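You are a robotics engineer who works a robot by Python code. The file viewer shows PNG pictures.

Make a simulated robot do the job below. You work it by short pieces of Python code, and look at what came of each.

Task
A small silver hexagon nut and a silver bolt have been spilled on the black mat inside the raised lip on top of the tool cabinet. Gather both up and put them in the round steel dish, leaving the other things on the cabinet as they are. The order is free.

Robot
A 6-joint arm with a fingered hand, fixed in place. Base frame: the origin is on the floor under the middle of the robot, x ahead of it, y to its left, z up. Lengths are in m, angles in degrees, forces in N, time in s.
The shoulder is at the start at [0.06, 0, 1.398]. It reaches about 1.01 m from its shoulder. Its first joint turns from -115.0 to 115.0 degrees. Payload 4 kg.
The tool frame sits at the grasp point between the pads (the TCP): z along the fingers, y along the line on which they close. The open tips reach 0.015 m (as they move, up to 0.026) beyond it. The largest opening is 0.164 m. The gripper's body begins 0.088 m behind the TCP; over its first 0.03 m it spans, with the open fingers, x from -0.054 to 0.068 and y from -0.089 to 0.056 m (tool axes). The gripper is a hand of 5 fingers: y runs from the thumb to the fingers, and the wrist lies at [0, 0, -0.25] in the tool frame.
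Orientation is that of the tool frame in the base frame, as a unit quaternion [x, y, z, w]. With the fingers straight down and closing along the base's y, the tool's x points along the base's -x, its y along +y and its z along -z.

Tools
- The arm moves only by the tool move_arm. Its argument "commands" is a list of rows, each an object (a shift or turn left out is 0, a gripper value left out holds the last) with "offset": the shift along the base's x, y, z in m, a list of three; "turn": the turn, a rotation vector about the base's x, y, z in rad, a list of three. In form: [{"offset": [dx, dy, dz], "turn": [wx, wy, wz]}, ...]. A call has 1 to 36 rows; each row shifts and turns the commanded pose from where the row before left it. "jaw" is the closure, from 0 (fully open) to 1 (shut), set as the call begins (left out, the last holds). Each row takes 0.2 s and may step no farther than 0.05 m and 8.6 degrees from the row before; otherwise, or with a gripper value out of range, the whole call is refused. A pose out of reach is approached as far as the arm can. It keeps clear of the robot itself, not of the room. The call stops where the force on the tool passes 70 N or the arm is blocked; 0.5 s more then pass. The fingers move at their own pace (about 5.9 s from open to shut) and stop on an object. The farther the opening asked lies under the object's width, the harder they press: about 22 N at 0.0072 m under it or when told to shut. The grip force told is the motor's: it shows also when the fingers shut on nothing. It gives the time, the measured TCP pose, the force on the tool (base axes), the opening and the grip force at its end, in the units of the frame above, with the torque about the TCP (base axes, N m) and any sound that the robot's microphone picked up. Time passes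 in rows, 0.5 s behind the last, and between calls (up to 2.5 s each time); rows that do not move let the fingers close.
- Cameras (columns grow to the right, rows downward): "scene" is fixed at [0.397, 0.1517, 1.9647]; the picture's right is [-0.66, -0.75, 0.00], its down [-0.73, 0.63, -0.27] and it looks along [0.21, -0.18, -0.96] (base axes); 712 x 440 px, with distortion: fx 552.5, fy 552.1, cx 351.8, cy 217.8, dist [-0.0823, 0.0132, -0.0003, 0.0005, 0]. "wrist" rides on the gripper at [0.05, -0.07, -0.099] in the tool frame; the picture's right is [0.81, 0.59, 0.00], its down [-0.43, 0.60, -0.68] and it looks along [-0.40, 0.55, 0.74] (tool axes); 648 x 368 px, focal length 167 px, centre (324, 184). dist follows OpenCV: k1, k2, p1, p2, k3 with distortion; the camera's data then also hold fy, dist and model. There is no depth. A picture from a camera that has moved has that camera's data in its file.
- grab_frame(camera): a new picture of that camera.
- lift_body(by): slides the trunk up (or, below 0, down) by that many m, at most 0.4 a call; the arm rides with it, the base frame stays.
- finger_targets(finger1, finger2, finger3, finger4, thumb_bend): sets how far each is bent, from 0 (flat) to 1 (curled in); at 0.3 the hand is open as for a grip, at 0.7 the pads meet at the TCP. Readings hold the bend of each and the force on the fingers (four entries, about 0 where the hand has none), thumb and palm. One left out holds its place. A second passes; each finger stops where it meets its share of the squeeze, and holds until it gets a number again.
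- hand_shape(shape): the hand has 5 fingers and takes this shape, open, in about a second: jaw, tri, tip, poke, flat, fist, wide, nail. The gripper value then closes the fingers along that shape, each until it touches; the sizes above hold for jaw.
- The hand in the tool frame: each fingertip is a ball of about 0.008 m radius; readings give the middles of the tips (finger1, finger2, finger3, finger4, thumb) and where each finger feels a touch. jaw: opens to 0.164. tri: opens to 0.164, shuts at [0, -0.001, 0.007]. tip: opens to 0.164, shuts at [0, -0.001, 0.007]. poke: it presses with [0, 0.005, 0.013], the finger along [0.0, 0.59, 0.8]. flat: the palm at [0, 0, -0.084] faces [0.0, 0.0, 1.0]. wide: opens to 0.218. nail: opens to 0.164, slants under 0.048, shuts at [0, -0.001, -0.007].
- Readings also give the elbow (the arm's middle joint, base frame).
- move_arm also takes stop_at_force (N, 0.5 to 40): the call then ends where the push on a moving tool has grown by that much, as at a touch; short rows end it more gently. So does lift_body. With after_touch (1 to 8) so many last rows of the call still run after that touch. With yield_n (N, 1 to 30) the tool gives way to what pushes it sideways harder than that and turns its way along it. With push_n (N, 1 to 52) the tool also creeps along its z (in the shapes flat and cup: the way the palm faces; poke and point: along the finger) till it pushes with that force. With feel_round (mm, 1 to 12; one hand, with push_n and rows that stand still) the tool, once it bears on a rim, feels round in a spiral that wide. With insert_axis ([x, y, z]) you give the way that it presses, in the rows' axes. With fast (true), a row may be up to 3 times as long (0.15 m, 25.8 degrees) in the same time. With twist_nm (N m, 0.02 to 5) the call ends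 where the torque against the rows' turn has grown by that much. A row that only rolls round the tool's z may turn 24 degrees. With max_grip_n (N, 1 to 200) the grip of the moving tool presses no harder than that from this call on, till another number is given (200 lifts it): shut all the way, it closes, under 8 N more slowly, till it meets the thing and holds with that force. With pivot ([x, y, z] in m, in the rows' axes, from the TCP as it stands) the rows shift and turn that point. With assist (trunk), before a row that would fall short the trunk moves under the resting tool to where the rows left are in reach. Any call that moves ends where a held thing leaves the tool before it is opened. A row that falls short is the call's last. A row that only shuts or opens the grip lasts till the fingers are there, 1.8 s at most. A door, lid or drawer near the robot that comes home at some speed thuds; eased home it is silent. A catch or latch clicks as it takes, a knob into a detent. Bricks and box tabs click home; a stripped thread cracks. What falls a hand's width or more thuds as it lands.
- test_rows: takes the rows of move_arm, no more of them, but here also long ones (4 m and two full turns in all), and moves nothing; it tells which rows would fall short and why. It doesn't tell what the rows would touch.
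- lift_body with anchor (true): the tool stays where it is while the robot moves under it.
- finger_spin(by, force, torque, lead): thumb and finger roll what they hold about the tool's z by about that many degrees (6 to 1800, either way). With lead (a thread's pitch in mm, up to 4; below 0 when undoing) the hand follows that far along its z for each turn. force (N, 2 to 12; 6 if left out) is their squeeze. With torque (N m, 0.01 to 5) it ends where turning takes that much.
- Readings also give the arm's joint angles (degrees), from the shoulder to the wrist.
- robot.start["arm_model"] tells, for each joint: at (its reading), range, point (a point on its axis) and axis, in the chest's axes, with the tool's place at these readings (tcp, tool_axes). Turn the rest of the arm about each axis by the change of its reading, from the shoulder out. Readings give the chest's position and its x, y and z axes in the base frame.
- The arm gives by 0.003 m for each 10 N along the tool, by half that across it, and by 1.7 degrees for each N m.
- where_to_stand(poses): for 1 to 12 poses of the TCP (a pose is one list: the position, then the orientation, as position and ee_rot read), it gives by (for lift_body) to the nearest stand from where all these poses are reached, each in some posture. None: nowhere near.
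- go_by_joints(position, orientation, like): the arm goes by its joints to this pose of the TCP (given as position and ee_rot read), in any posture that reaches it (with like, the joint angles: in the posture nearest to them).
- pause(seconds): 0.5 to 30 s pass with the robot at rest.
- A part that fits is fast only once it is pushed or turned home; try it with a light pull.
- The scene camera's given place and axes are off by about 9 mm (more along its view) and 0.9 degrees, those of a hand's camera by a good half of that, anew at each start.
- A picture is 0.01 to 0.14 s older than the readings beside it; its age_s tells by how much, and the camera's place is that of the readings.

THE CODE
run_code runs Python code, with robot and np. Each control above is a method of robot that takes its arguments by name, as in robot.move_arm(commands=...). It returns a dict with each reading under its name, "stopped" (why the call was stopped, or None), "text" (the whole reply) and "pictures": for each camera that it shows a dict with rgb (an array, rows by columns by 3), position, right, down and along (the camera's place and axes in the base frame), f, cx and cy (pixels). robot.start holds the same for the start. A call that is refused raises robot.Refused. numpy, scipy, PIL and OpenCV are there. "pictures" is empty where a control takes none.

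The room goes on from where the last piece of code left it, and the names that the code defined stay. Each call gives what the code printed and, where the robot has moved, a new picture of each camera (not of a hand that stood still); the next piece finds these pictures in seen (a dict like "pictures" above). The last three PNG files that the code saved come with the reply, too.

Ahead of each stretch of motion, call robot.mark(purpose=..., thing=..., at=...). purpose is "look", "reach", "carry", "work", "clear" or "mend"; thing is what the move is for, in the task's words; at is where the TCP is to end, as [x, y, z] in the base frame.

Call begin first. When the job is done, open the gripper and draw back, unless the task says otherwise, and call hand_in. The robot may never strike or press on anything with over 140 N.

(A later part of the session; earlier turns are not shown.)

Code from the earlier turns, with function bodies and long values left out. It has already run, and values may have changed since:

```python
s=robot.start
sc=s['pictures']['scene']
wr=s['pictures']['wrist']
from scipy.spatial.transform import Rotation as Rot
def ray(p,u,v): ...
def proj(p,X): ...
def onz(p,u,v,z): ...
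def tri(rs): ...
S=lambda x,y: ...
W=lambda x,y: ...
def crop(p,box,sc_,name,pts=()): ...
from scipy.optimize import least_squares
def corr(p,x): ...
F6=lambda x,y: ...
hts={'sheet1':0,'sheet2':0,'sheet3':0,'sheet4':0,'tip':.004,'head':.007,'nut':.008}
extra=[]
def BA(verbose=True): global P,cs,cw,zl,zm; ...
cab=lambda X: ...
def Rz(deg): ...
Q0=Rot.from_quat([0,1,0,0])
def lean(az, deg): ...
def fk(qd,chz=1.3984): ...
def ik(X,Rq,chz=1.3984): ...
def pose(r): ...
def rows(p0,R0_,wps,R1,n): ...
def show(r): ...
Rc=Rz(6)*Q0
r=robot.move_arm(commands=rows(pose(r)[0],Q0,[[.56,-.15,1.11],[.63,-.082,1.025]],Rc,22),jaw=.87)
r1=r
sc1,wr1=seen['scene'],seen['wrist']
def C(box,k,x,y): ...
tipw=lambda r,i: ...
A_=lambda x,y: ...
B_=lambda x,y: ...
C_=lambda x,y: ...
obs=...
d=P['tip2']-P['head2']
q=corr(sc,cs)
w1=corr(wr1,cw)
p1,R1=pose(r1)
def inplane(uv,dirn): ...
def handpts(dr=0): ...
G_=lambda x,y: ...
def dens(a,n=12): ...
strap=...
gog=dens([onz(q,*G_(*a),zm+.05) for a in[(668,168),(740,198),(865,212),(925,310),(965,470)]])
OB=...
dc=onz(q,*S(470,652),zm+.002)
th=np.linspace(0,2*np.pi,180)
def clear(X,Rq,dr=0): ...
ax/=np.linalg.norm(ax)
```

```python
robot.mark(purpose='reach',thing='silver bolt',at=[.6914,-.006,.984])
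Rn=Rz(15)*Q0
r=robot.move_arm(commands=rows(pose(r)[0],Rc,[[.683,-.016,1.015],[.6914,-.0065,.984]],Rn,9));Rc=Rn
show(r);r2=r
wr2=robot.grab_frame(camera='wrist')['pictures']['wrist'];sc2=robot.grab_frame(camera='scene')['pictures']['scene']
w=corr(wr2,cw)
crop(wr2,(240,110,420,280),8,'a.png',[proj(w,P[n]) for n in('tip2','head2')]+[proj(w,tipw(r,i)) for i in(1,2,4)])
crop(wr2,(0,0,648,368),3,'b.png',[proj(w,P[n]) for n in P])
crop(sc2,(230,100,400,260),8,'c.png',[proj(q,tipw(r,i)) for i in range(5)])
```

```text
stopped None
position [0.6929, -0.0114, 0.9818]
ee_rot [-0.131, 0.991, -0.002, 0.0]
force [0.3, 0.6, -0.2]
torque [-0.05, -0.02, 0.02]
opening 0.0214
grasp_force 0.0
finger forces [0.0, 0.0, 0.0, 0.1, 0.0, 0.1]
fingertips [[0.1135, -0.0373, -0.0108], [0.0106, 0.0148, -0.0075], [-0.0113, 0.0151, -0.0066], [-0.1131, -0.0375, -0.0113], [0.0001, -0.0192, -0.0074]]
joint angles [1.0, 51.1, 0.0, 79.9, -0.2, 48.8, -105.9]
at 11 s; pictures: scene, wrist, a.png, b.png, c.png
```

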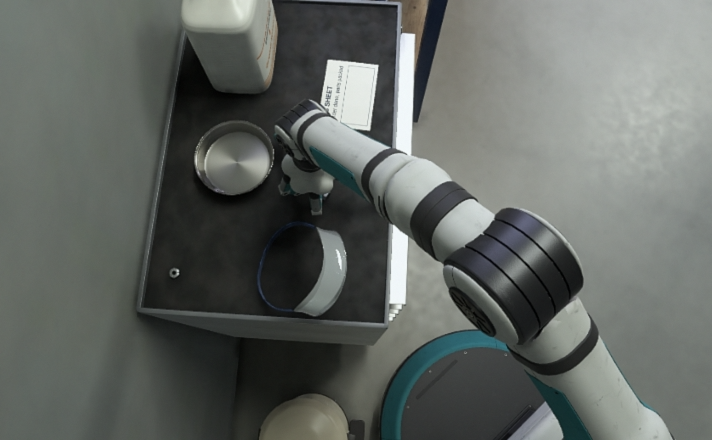

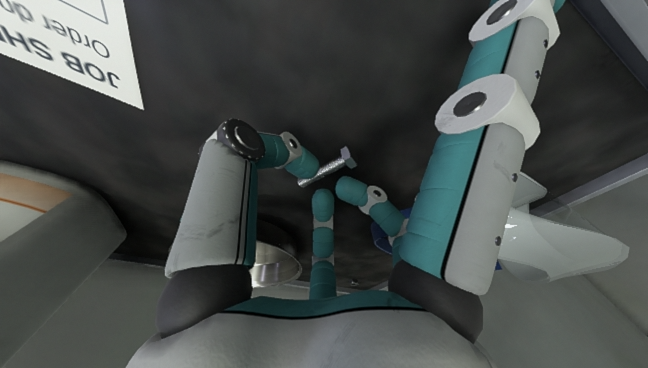

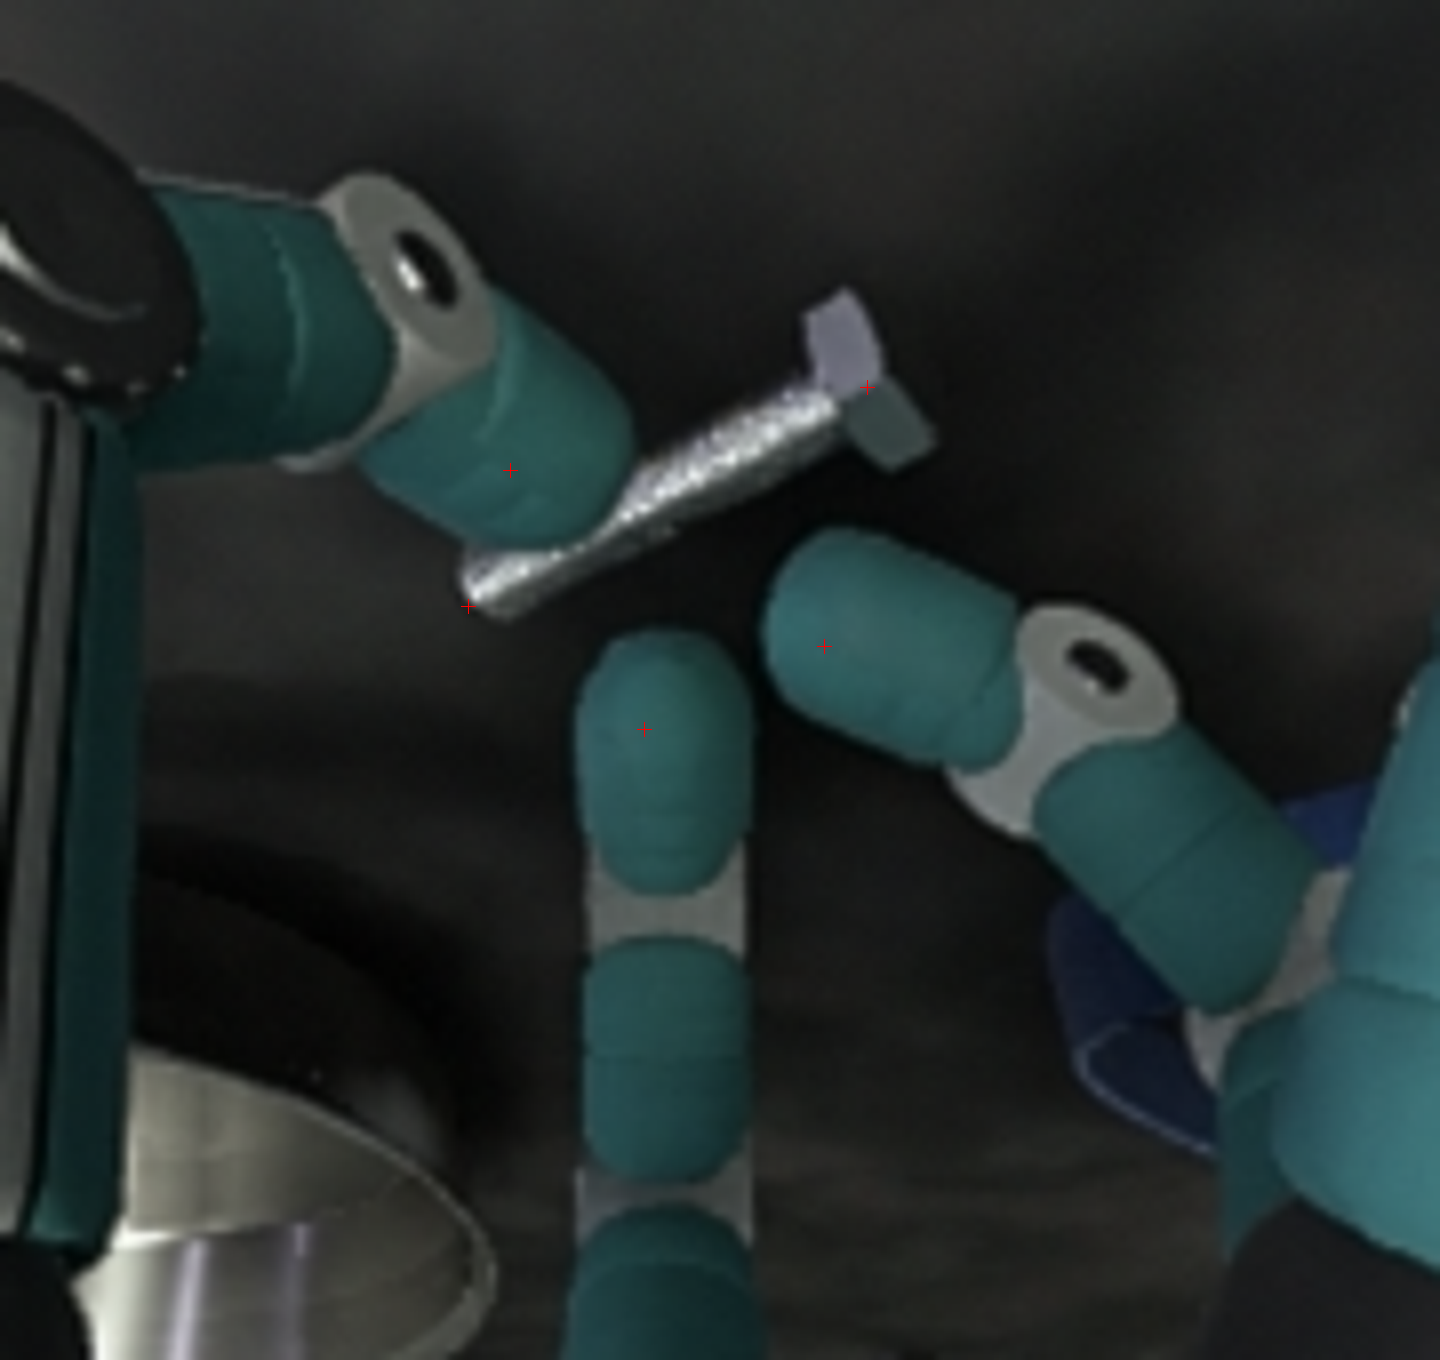

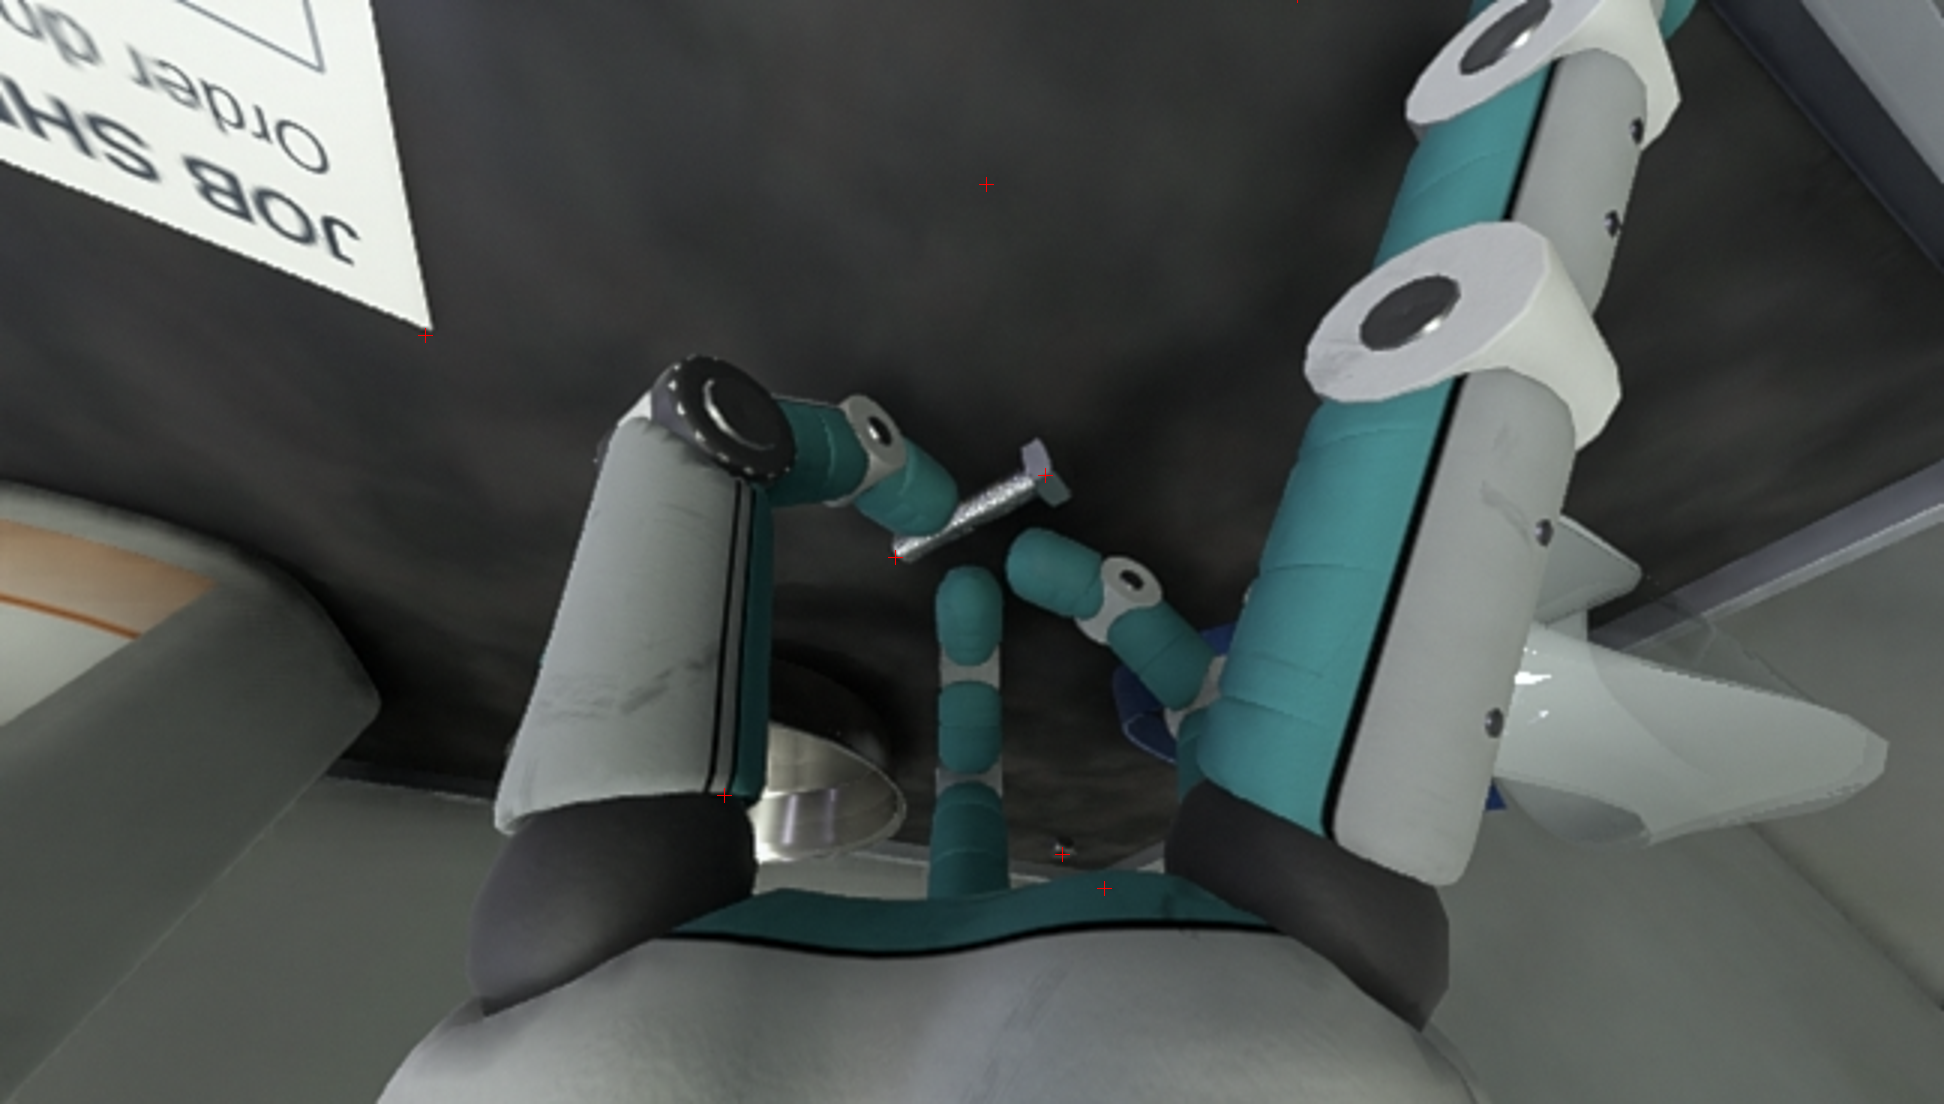

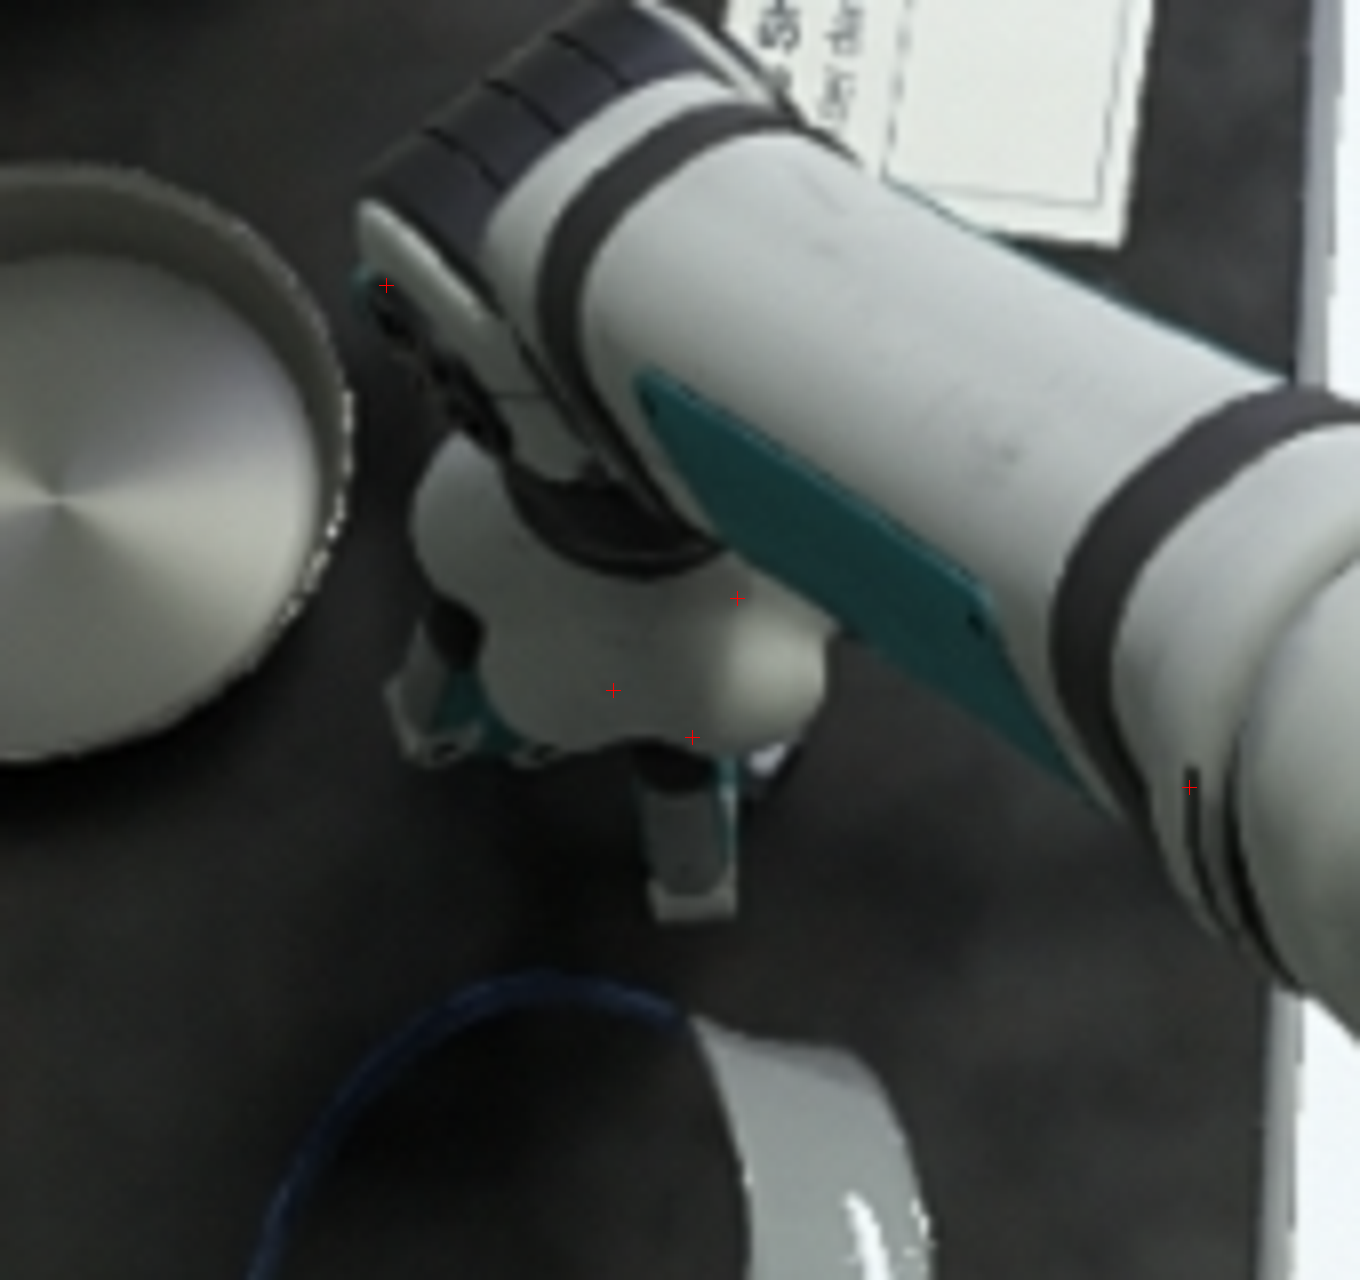

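```python
# nominal wrist camera in the tool frame
Rt=Q0.inv()
wt={'position':np.array([.05,-.07,-.099]),'right':Rt.apply(wr['right']),'down':Rt.apply(wr['down']),'along':Rt.apply(wr['along']),'f':167.3,'cx':324.,'cy':184.}
for pic,rr in((wr,s),(wr1,r1),(wr2,r2)):
    p_,R_=pose(rr);print(R_.inv().apply(pic['position']-p_),R_.inv().apply(pic['along']),R_.inv().apply(pic['right']),fk(rr['joint angles'],rr['chest position'][2])[0]-p_)
def toolpose(pic):
    A=np.array([pic['right'],pic['down'],pic['along']]).T;B=np.array([wt['right'],wt['down'],wt['along']]).T
    R_=Rot.from_matrix(A@np.linalg.inv(B));return pic['position']-R_.apply(wt['position']),R_
D_=lambda x,y:C((240,110),8,x,y)
ft=np.array(r2['fingertips'])
obs+=[('w',wt,ft[1],D_(850,615),1.),('w',wt,ft[2],D_(665,712),1.),('w',wt,ft[4],D_(535,452),1.),
('w',wr2,'sheet3',B_(432,330),1.),('w',wr2,'tip2',D_(480,592),1.),('w',wr2,'head2',D_(865,382),1.),('w',wr2,'nut',B_(1064,850),1.)]
BA()
p2,R2=toolpose(wr2);print(p2,R2.as_quat())
w=corr(wr2,cw)
for uv,h in((D_(480,592),.004),(D_(865,382),.007)):
    for dz in(-.002,0,.002):print(dz,R2.inv().apply(onz(w,*uv,zm+h+dz)-p2))
```

```text
[ 0.0493 -0.0692 -0.1018] [-0.3983  0.5475  0.7359] [ 0.8083  0.5887 -0.0004] [-0.0018  0.0014  0.0028]
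[ 0.049  -0.0712 -0.0996] [-0.3982  0.5488  0.7351] [0.8095 0.5869 0.0004] [-0.002  -0.0011  0.0018]
[ 0.0506 -0.0686 -0.1001] [-0.3968  0.5491  0.7356] [ 0.8094  0.5872 -0.0017] [-0.0026  0.0004  0.0033]
cs [ 0.0023  0.0042  0.003  -0.0107 -0.008   0.0101] cw [ 0.0012  0.0015 -0.0003 -0.007   0.0027  0.0024] mat 0.9638236169874812 0.0015692276632580722 lip 0.9716934238761877 cost 21.154294703350068
cornerB [0.7301 0.3874 0.9715] [0.0019 0.0027 0.0021]
cornerF [0.4099 0.0668 0.9719] [0.0011 0.0017 0.002 ]
cornerR [ 0.8858 -0.4084  0.9717] [0.0032 0.0027 0.0023]
dishrim [0.8315 0.0731 0.999 ] [0.0051 0.003  0.0088]
head [ 0.6112 -0.0815  0.9712] [0.0013 0.0014 0.0018]
head2 [ 0.6695 -0.0126  0.9718] [0.0009 0.0013 0.0017]
nut [0.7404 0.293  0.9709] [0.0016 0.0024 0.0017]
sheet1 [ 0.8107 -0.2755  0.9638] [0.0034 0.0029 0.0019]
sheet2 [ 0.7137 -0.164   0.9637] [0.0013 0.001  0.0018]
sheet3 [ 0.7917 -0.0951  0.9637] [0.0016 0.0011 0.0018]
sheet4 [ 0.8886 -0.2058  0.9639] [0.0024 0.0013 0.0017]
tip [ 0.6623 -0.0762  0.9683] [0.0014 0.0015 0.0018]
tip2 [0.7205 0.002  0.969 ] [0.0011 0.0014 0.0017]
res 24 w [ 0.4756 -0.2287  1.3027] [ 0.4281 -3.4489]
res 30 w tip2 [ 1.3972 -0.9418]
[ 0.6917 -0.0101  0.9829] [-0.132   0.9913 -0.0015 -0.0005]
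-0.002 [-0.0321  0.0059  0.0171]
0 [-0.0307  0.0046  0.0151]
0.002 [-0.0293  0.0034  0.0131]
-0.002 [0.021  0.0054 0.0141]
0 [0.0215 0.0041 0.0121]
0.002 [0.0221 0.0028 0.0101]
at 11 s; pictures: none, as the robot has not moved
```

```python
d=R2.apply([-.002,.006,0]);d[2]=0
robot.mark(purpose='reach',thing='silver bolt',at=(p2+d+[0,0,-.018]).tolist())
r=robot.move_arm(commands=rows(p2,Rc,[p2+d+[0,0,-.006],p2+d+[0,0,-.015]],Rc,5),stop_at_force=4);show(r)
Z={'offset':[0,0,0]}
r=robot.move_arm(commands=[Z]*5,push_n=3);print(r['text']);r3=r
wr3=robot.grab_frame(camera='wrist')['pictures']['wrist'];print(toolpose(wr3)[0])
crop(wr3,(240,110,420,280),6,'a.png')
```

```text
stopped None
position [0.6912, -0.0033, 0.9688]
ee_rot [-0.131, 0.991, -0.002, 0.0]
force [0.9, -0.3, -0.2]
torque [-0.02, 0.02, -0.03]
opening 0.0214
grasp_force 0.0
finger forces [0.1, 0.1, 0.0, 0.0, 0.0, 0.1]
fingertips [[0.1135, -0.0373, -0.0108], [0.0106, 0.0148, -0.0075], [-0.0113, 0.0151, -0.0066], [-0.1131, -0.0375, -0.0113], [0.0001, -0.0192, -0.0074]]
joint angles [0.4, 52.3, 0.0, 79.9, -0.2, 47.6, -105.3]
time: 13.4
position: [0.691, -0.0037, 0.9642]
ee_rot: [-0.131, 0.991, -0.002, 0.0]
force: [-0.1, 0.7, -0.1]
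mean force: [0.36, 0.09, 0.2]
torque: [0.02, 0.01, -0.01]
opening: 0.0214
grasp_force: 0.0
shape: nail
bend: [0.0, 0.71, 0.71, 0.0, 0.59]
finger forces: [0.1, 0.1, 0.1, 0.1, 0.0, 0.0]
fingertips: [[0.1135, -0.0373, -0.0108], [0.0106, 0.0148, -0.0075], [-0.0113, 0.0151, -0.0066], [-0.1131, -0.0375, -0.0113], [0.0001, -0.0192, -0.0074]]
joint angles: [0.4, 53.0, 0.0, 79.6, -0.2, 47.2, -105.3]
elbow: [0.3643, -0.0017, 1.4577]
joints allow a turn about the tool's z of: [270.0, -60.0]
trunk travel left (down, up): [-0.806, 0.184]
chest position: [0.0027, 0.0011, 1.2788]
chest axes: [[1.0, 0.0, -0.0022], [0.0, 1.0, -0.0008], [0.0022, 0.0008, 1.0]]
[ 0.692  -0.0039  0.9636]
at 13 s; pictures: scene, wrist, a.png
```

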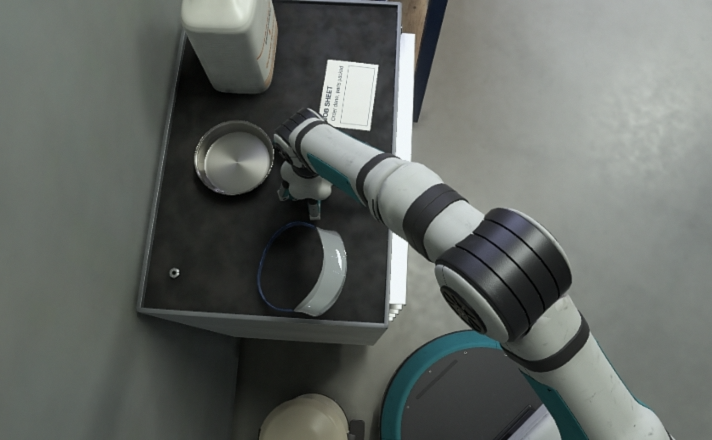

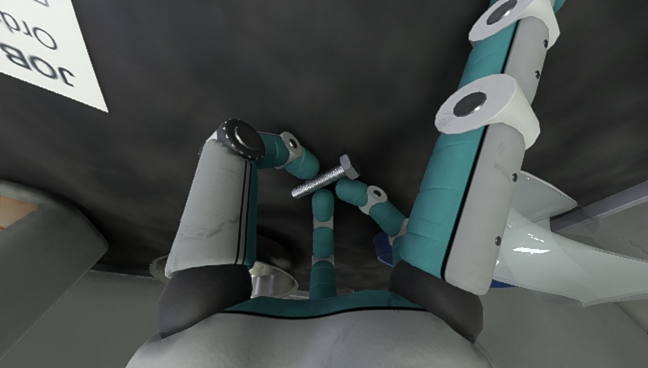

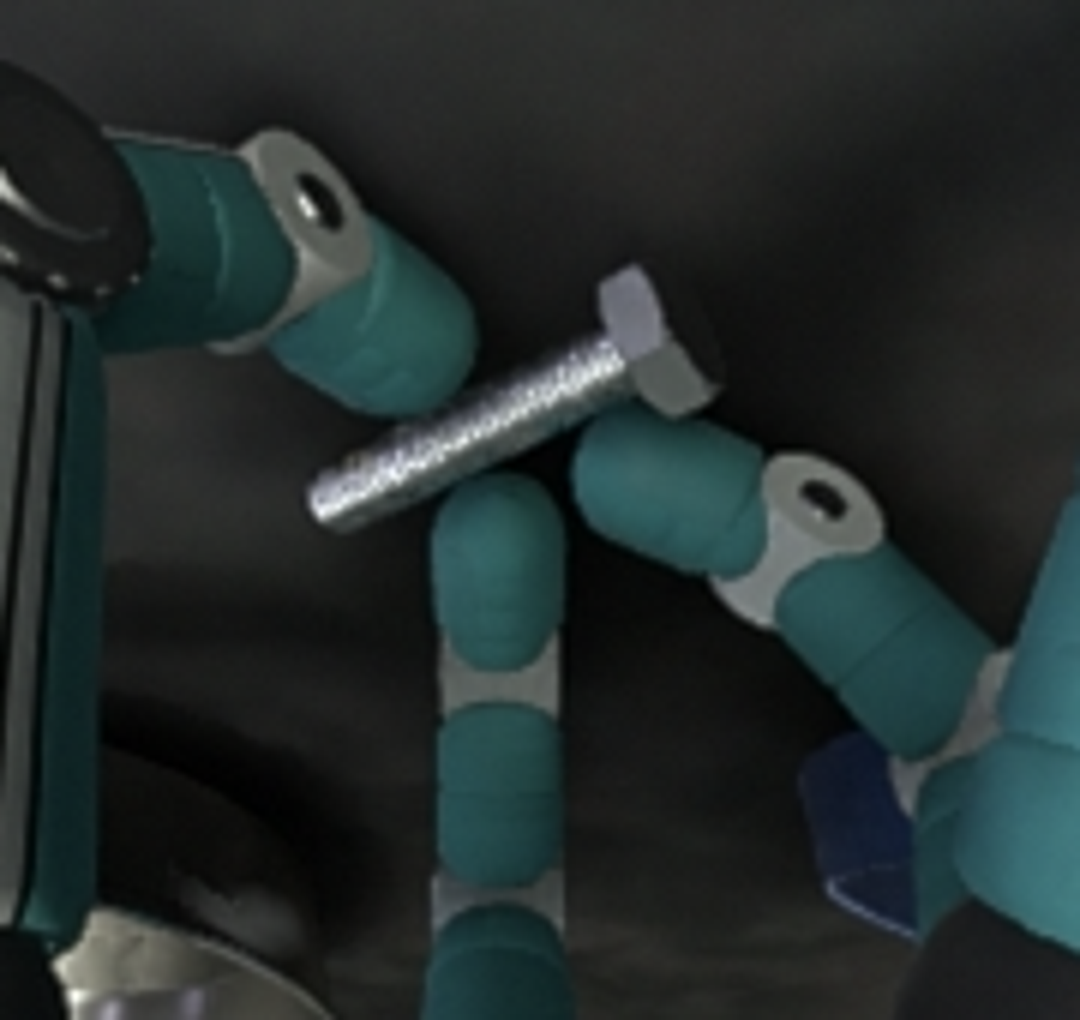

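```python
r=robot.move_arm(commands=[Z]*5,push_n=3);show(r);print(r.get('mean force'))
if r['force'][2]>1.5 or sum(r['finger forces'])>1.5:
    zt=r['position'][2]
    r=robot.move_arm(commands=[Z]*8,jaw=1,max_grip_n=5,push_n=3);print(r['text'])
wr4=robot.grab_frame(camera='wrist')['pictures']['wrist'];print(toolpose(wr4)[0])
crop(wr4,(240,110,420,280),6,'a.png')
```

```text
stopped None
position [0.6925, -0.0037, 0.9603]
ee_rot [-0.131, 0.991, -0.002, 0.0]
force [0.9, 1.1, 3.8]
torque [0.04, -0.03, 0.0]
opening 0.0218
grasp_force 0.0
finger forces [0.0, 1.4, 1.7, 0.1, 0.8, 0.1]
fingertips [[0.1135, -0.0373, -0.0108], [0.0112, 0.0155, -0.0078], [-0.0111, 0.0147, -0.0078], [-0.1131, -0.0375, -0.0113], [0.0001, -0.0192, -0.0074]]
joint angles [0.4, 53.3, 0.0, 79.6, -0.1, 46.8, -105.3]
[0.36, 0.07, 1.26]
time: 17.0
position: [0.6919, -0.004, 0.9619]
ee_rot: [-0.131, 0.991, -0.003, 0.002]
force: [0.9, -1.1, 4.3]
mean force: [0.36, -0.5, 3.68]
torque: [-0.15, -0.01, 0.06]
opening: 0.0103
grasp_force: 5.2
shape: nail
bend: [0.12, 0.74, 0.73, 0.12, 0.62]
finger forces: [2.1, 2.5, 2.5, 2.2, 3.3, 0.0]
fingertips: [[0.1055, -0.0344, -0.0043], [0.0072, 0.0098, -0.0075], [-0.0069, 0.0099, -0.0085], [-0.1061, -0.0344, -0.0045], [0.0, -0.0118, -0.008]]
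touch: [[0.1061, -0.0338, 0.002], [0.0047, 0.0055, -0.0074], [-0.0046, 0.0048, -0.0083], [-0.1061, -0.034, 0.0026], [-0.0004, -0.0054, -0.0073]]
joint angles: [0.3, 53.1, 0.0, 79.7, -0.5, 46.9, -104.9]
elbow: [0.3661, -0.0027, 1.458]
joints allow a turn about the tool's z of: [270.0, -60.0]
trunk travel left (down, up): [-0.806, 0.184]
chest position: [0.0023, 0.001, 1.2788]
chest axes: [[1.0, 0.0, -0.0019], [0.0, 1.0, -0.0007], [0.0019, 0.0007, 1.0]]
[ 0.6917 -0.0042  0.9621]
at 17 s; pictures: scene, wrist, a.png
```

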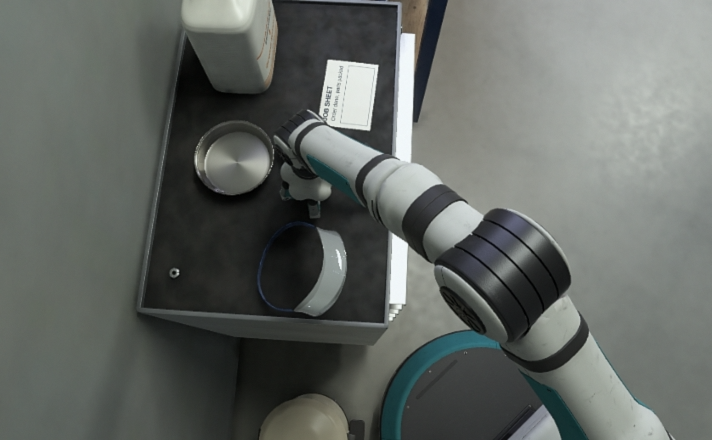

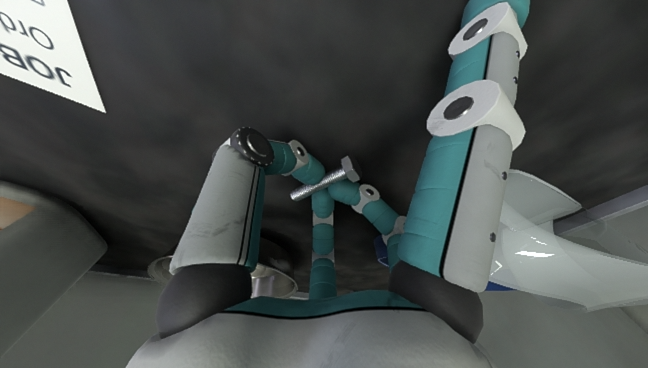

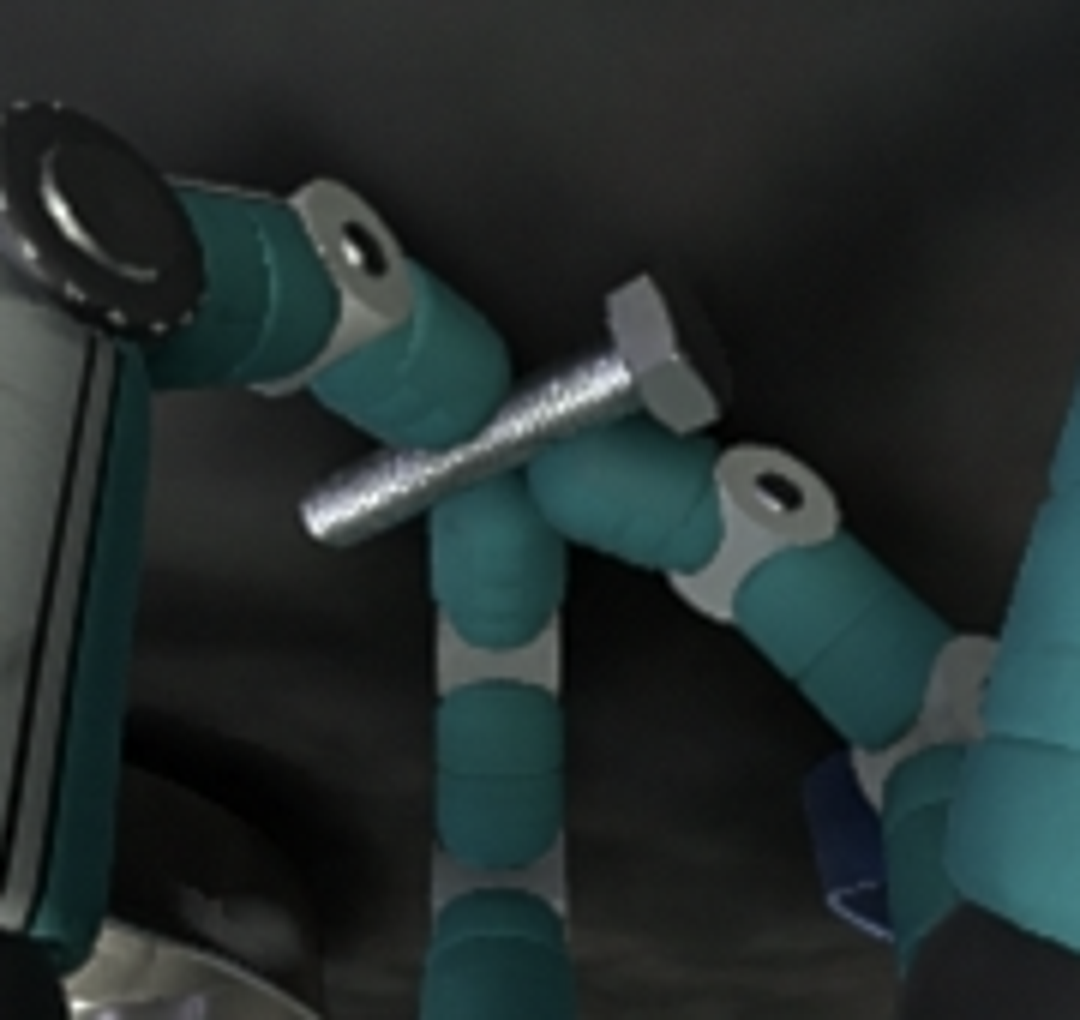

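```python
robot.mark(purpose='carry',thing='silver bolt',at=[.692,-.004,1.03])
r=robot.move_arm(commands=[{'offset':[0,0,z]} for z in(.006,.008,.008,.008,.01,.012,.01,.006)]);print(r['text'])
wr5=robot.grab_frame(camera='wrist')['pictures']['wrist'];print(toolpose(wr5)[0])
crop(wr5,(240,110,420,300),6,'a.png')
```

```text
time: 19.0
position: [0.6912, -0.0049, 1.0278]
ee_rot: [-0.131, 0.991, -0.002, 0.0]
force: [-0.8, -0.5, -0.9]
torque: [-0.01, -0.02, -0.01]
opening: 0.0098
grasp_force: 5.5
shape: nail
bend: [0.23, 0.73, 0.73, 0.24, 0.62]
finger forces: [0.0, 2.1, 2.4, 0.0, 3.1, 0.1]
fingertips: [[0.0939, -0.0314, 0.0014], [0.0072, 0.0098, -0.0075], [-0.0069, 0.0099, -0.0085], [-0.0927, -0.0295, 0.0029], [0.0, -0.0118, -0.008]]
touch: [-, [0.0053, 0.0049, -0.0081], [-0.005, 0.0056, -0.0077], -, [0.0003, -0.0057, -0.0071]]
joint angles: [0.4, 46.8, 0.0, 80.3, -0.2, 52.7, -105.3]
elbow: [0.3445, -0.001, 1.4927]
joints allow a turn about the tool's z of: [270.0, -60.0]
trunk travel left (down, up): [-0.807, 0.183]
chest position: [0.0026, 0.0012, 1.2788]
chest axes: [[1.0, 0.0, -0.0021], [0.0, 1.0, -0.0008], [0.0021, 0.0008, 1.0]]
[ 0.6931 -0.0044  1.0298]
at 19 s; pictures: scene, wrist, a.png
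```

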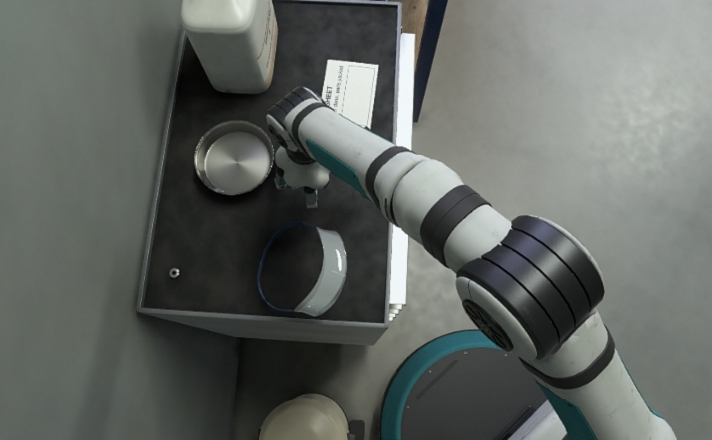

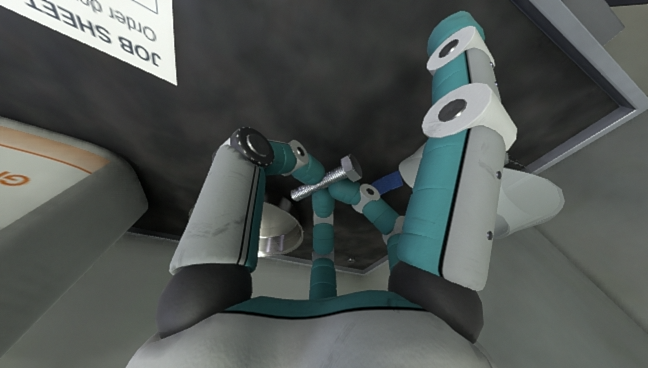

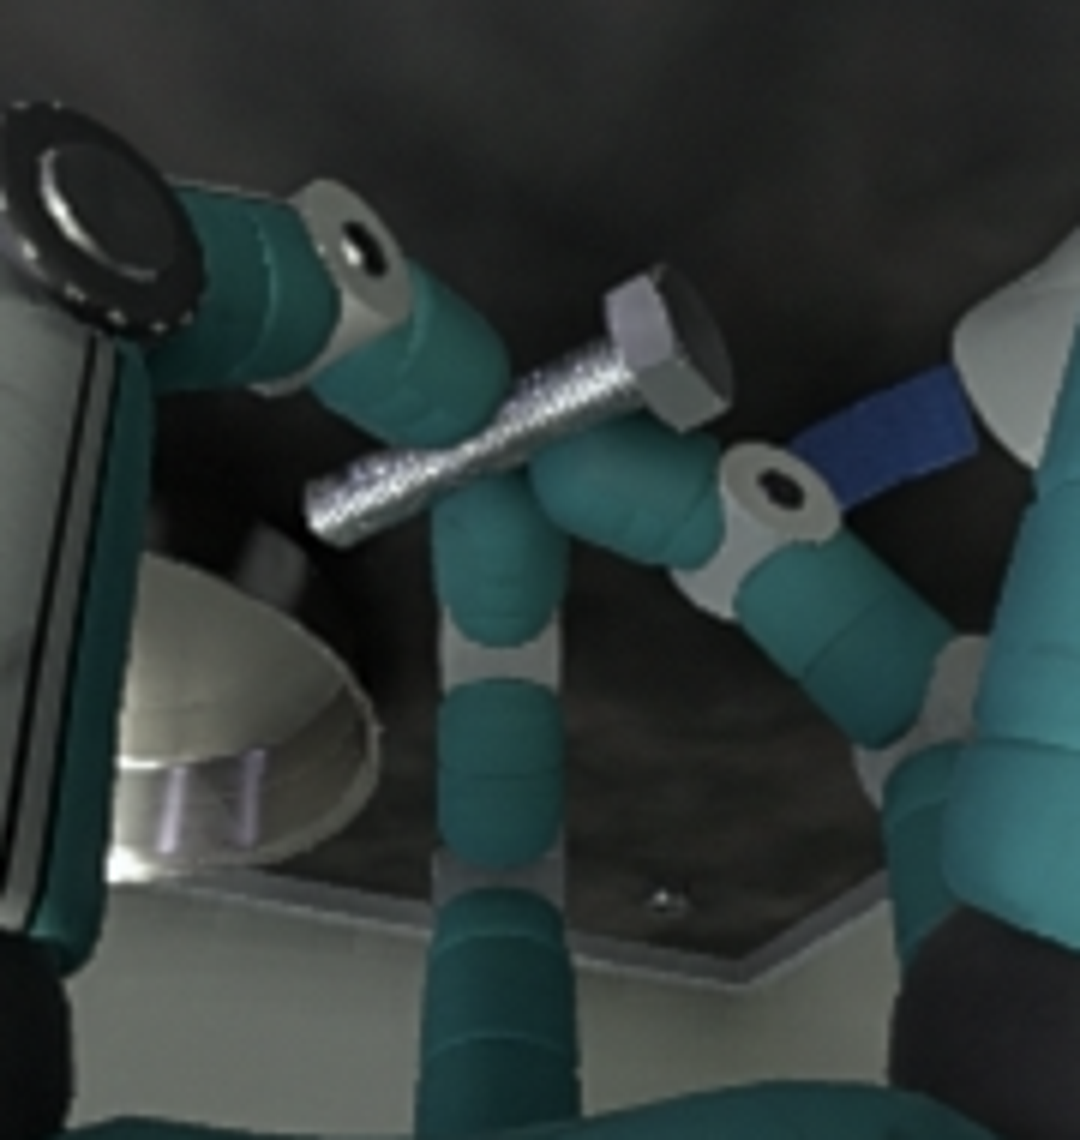

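```python
extra.append(lambda x,P:(x[12]-.9605)/.001)
E_=lambda x,y:C((240,110),6,x,y)
obs+=[('w',wr5,'nut',E_(668,903),.7),('w',wr5,'cornerB',E_(748,990),.7),('w',wr5,'sheet3',(177,85),1.),('w',wr3,'sheet3',(107.5,111.5),1.)]
BA();q=corr(sc,cs)
rim=[(q,S(*a)) for a in[(299,630),(616,612),(470,482),(445,779),(330,552),(585,712)]]+[(corr(wr1,cw),C_(*a)) for a in[(240,945),(450,992),(555,1090),(500,1158)]]+[(corr(wr2,cw),D_(*a)) for a in[(150,1048),(330,1110),(490,1270),(440,1350)]]+[(corr(wr5,cw),E_(*a)) for a in[(150,555),(300,625),(378,735),(300,850)]]
R=least_squares(lambda x:[np.linalg.norm(onz(p_,*uv,x[2])[:2]-x[:2])-x[3] for p_,uv in rim],[.83,.07,1,.075]);print(R.x,R.fun)
dcx,dcy,dz_,dr_=R.x
print('bottom',onz(q,*S(470,652),.963),np.linalg.norm(onz(q,*S(340,652),.963)-onz(q,*S(598,645),.963))/2)
g=robot.grab_frame(camera='wrist');print(g.keys());crop(g['pictures']['wrist'],(0,0,648,368),2,'a.png')
p5=pose(r)[0]
for X,l in(([.81,.07,.98],0),([.82,.07,.98],3),([.83,.07,.98],5),([.83,.07,.98],8),([.83,.07,.98],11)):
    print(X,l,robot.test_rows(commands=[{'offset':list(np.array(X)-p5),'turn':list((lean(5,l)*Rz(-20)*Q0*Rc.inv()).as_rotvec())}])['text'].split('\n')[0])
for l in(0,2,4):
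    print('nut',l,robot.test_rows(commands=[{'offset':list(np.array([.741,.294,.961])-p5),'turn':list((lean(45,l)*Rz(-45)*Q0*Rc.inv()).as_rotvec())}])['text'].split('\n')[0])
```

```text
cs [ 0.0024  0.003  -0.0002 -0.0126 -0.0095  0.0112] cw [ 0.0011  0.0015  0.001  -0.0064  0.003   0.0046] mat 0.961158257520112 0.0008314192226535561 lip 0.9704479655539017 cost 27.295317743846933
cornerB [0.7321 0.3907 0.9703] [0.0016 0.0022 0.0017]
cornerF [0.4098 0.0686 0.9706] [0.0011 0.0015 0.0017]
cornerR [ 0.8868 -0.4081  0.9704] [0.0031 0.0027 0.002 ]
dishrim [0.8339 0.0747 0.9962] [0.0051 0.0029 0.0087]
head [ 0.6121 -0.0805  0.9686] [0.0013 0.0013 0.0013]
head2 [ 0.6701 -0.0111  0.9694] [0.0008 0.0011 0.0012]
nut [0.7424 0.2961 0.9687] [0.0013 0.0019 0.0011]
sheet1 [ 0.8121 -0.2753  0.9611] [0.0033 0.0029 0.0013]
sheet2 [ 0.715  -0.1635  0.9611] [0.0012 0.0009 0.0012]
sheet3 [ 0.7943 -0.0946  0.9606] [0.0013 0.001  0.0011]
sheet4 [ 0.8908 -0.2058  0.9613] [0.0021 0.0013 0.0012]
tip [ 0.6634 -0.0752  0.9657] [0.0014 0.0014 0.0013]
tip2 [0.7218 0.0036 0.9666] [0.001  0.0012 0.0011]
res 11 w nut [0.3358 1.0913]
res 15 w cornerB [0.3319 1.1826]
res 24 w [ 0.4756 -0.2287  1.3027] [ 0.5331 -3.011 ]
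res 30 w tip2 [ 1.4454 -1.0626]
res 44 w sheet3 [ 2.258  -0.0692]
[0.8334 0.0742 1.0018 0.074 ] [ 0.0006  0.0016 -0.0002  0.0013 -0.0004  0.0023 -0.0025 -0.001  -0.0015
 -0.0029  0.0028  0.003   0.0004 -0.0011 -0.0032 -0.0017 -0.0009  0.0033]
bottom [0.8358 0.0743 0.963 ] 0.06330428100224071
dict_keys(['stopped', 'text', 'taken', 'pictures'])
[0.81, 0.07, 0.98] 0 every row is in reach
[0.82, 0.07, 0.98] 3 every row is in reach
[0.83, 0.07, 0.98] 5 every row is in reach
[0.83, 0.07, 0.98] 8 every row is in reach
[0.83, 0.07, 0.98] 11 every row is in reach
nut 0 every row is in reach
nut 2 every row is in reach
nut 4 every row is in reach
at 19 s; pictures: scene, wrist, a.png
```

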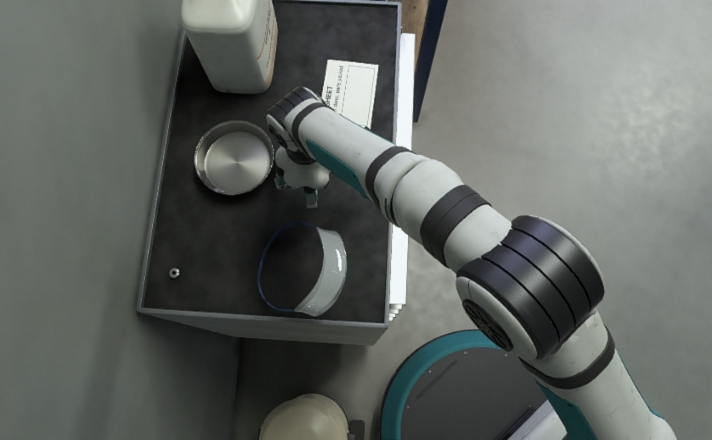

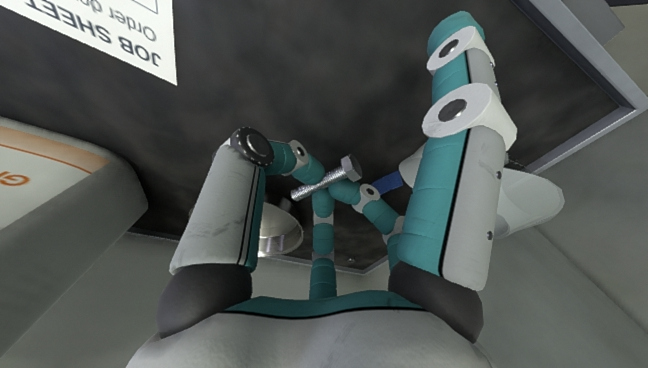

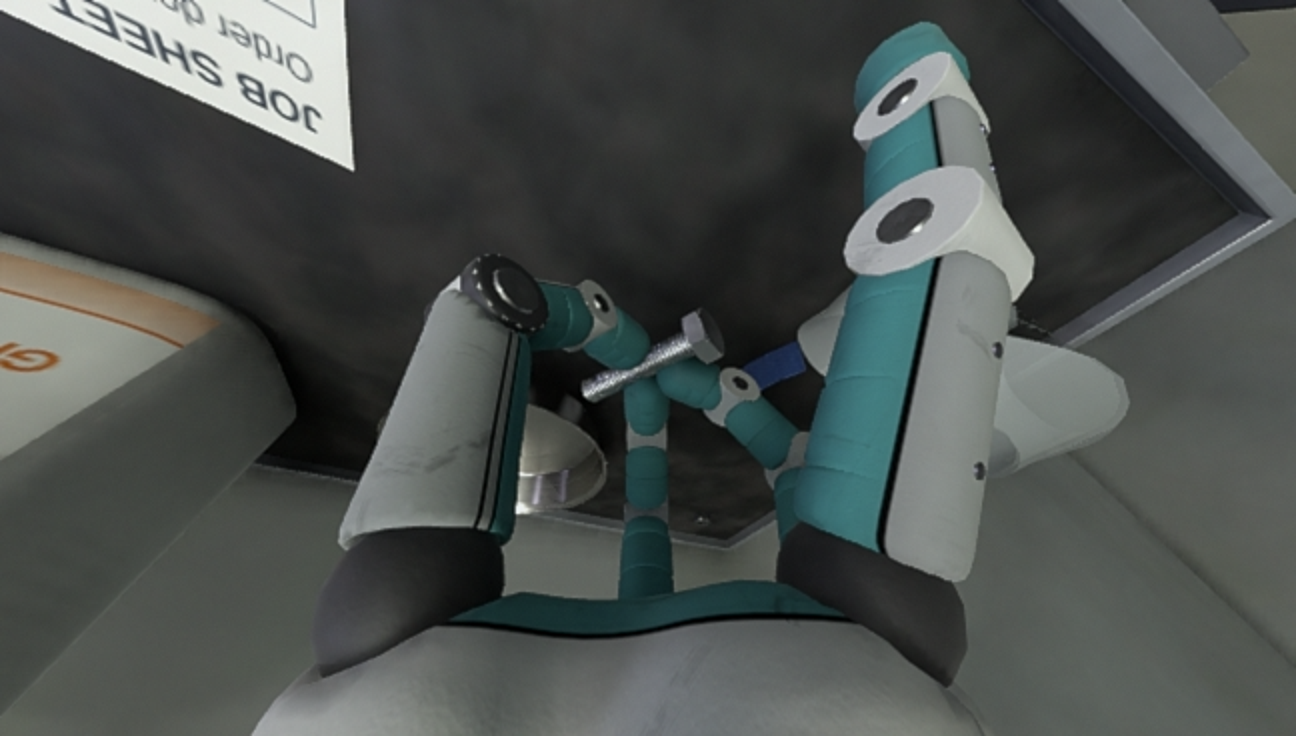

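```python
wtc=corr(wt,cw)
def inpl(uv,dirn):
    dirn=np.array(dirn);o,d=ray(wtc,*uv);n=np.array([-dirn[1],dirn[0],0]);off=.008*np.sign(o@n)
    X=o+d*(off-o@n)/(d@n);return round(X[:2]@dirn,4),round(X[2],4)
print('f1 curled',inpl((452.5,108.5),(.951,-.309)),inpl((449,48),(.951,-.309)),'flat',inpl((470,104),(.951,-.309)),inpl((502,10),(.951,-.309)))
print('thumb shut',inpl((258,143),(0,-1)),inpl((300,152),(0,-1)),'open',inpl((245,137),(0,-1)),inpl((292.5,143.5),(0,-1)))
def handpts(dr=0):
    out=[]
    def seg(a,b,ra,rb,nm):
        for t in np.linspace(0,1,10):out.append((nm,np.array(a)*(1-t)+np.array(b)*t,ra*(1-t)+rb*t))
    for nm,d in(('f2',(.588,.809)),('f3',(-.588,.809)),('th',(0,-1))):
        f=lambda r,z:[d[0]*r,d[1]*r,z]
        seg(f(.042,-.088),f(.061+dr,-.036),.011,.0105,nm);seg(f(.061+dr,-.036),f(.040+dr,-.011),.0105,.009,nm);seg(f(.040+dr,-.011),f(.0187+dr,-.007),.009,.008,nm)
    for nm,d in(('f1',(.951,-.309)),('f4',(-.951,-.309))):
        f=lambda r,z:[d[0]*r,d[1]*r,z]
        seg(f(.042,-.088),f(.119,-.011),.011,.0085,nm+'flat')
        a=inpl((452.5,108.5),(.951,-.309));b=inpl((449,48),(.951,-.309))
        seg(f(.042,-.088),f(*a),.011,.0105,nm);seg(f(*a),f(*b),.0105,.009,nm);seg(f(*b),f(.098,.002),.009,.008,nm)
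    return out
OB['dish']=np.concatenate([np.c_[.8345+(.064+.011*t)*np.cos(th),.0742+(.064+.011*t)*np.sin(th),0*th+.961+.040*t] for t in np.linspace(0,1,10)])
for yaw in(15,-15,-45):
  for l in(6,):
    for z in(.975,.985,.995):
        best=max(((clear(np.array([x,y,z]),lean(5,l)*Rz(yaw)*Q0,.002)['dish'][::-1],round(x,3),round(y,3)) for x in np.arange(.82,.846,.004) for y in np.arange(.058,.088,.004)))
        print(yaw,l,z,best,ik([best[1],best[2],z],lean(5,l)*Rz(yaw)*Q0,1.279))
```

```text
f1 curled (np.float64(0.0767), np.float64(-0.0482)) (np.float64(0.0915), np.float64(-0.0196)) flat (np.float64(0.0796), np.float64(-0.0515)) (np.float64(0.103), np.float64(-0.0275))
thumb shut (np.float64(0.0558), np.float64(-0.0375)) (np.float64(0.0334), np.float64(-0.0155)) open (np.float64(0.0609), np.float64(-0.0404)) (np.float64(0.0398), np.float64(-0.0149))
15 6 0.975 ((2.0, 'f1'), np.float64(0.836), np.float64(0.07)) (array([ -5.1,  80.5,  25.8,  -0. ,  67.8, -99.9]), np.float64(0.0))
15 6 0.985 ((7.2, 'th'), np.float64(0.832), np.float64(0.066)) (array([  -4.8,   77. ,   31. ,    0. ,   66.1, -100.2]), np.float64(0.0))
15 6 0.995 ((12.5, 'f1'), np.float64(0.836), np.float64(0.066)) (array([  -4.8,   78. ,   27.6,    0. ,   68.4, -100.2]), np.float64(0.0))
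-15 6 0.975 ((1.8, 'th'), np.float64(0.832), np.float64(0.074)) (array([ -5.4,  78.4,  29.7,  -0. ,  65.9, -69.5]), np.float64(0.0))
-15 6 0.985 ((7.0, 'f4'), np.float64(0.832), np.float64(0.074)) (array([ -5.4,  77.3,  30.4,  -0. ,  66.4, -69.5]), np.float64(0.0))
-15 6 0.995 ((11.7, 'f1'), np.float64(0.832), np.float64(0.07)) (array([ -5.1,  76.1,  31.2,  -0. ,  66.7, -69.9]), np.float64(0.0))
-45 6 0.975 ((0.5, 'f4'), np.float64(0.836), np.float64(0.078)) (array([ -5.7,  81. ,  24.8,  -0.1,  68.2, -39.3]), np.float64(0.0))
-45 6 0.985 ((5.7, 'f4'), np.float64(0.836), np.float64(0.078)) (array([ -5.7,  79.8,  25.7,  -0.1,  68.6, -39.3]), np.float64(0.0))
-45 6 0.995 ((11.1, 'f4'), np.float64(0.832), np.float64(0.074)) (array([ -5.4,  76.3,  30.9,  -0. ,  66.9, -39.5]), np.float64(0.0))
at 19 s; pictures: none, as the robot has not moved
```

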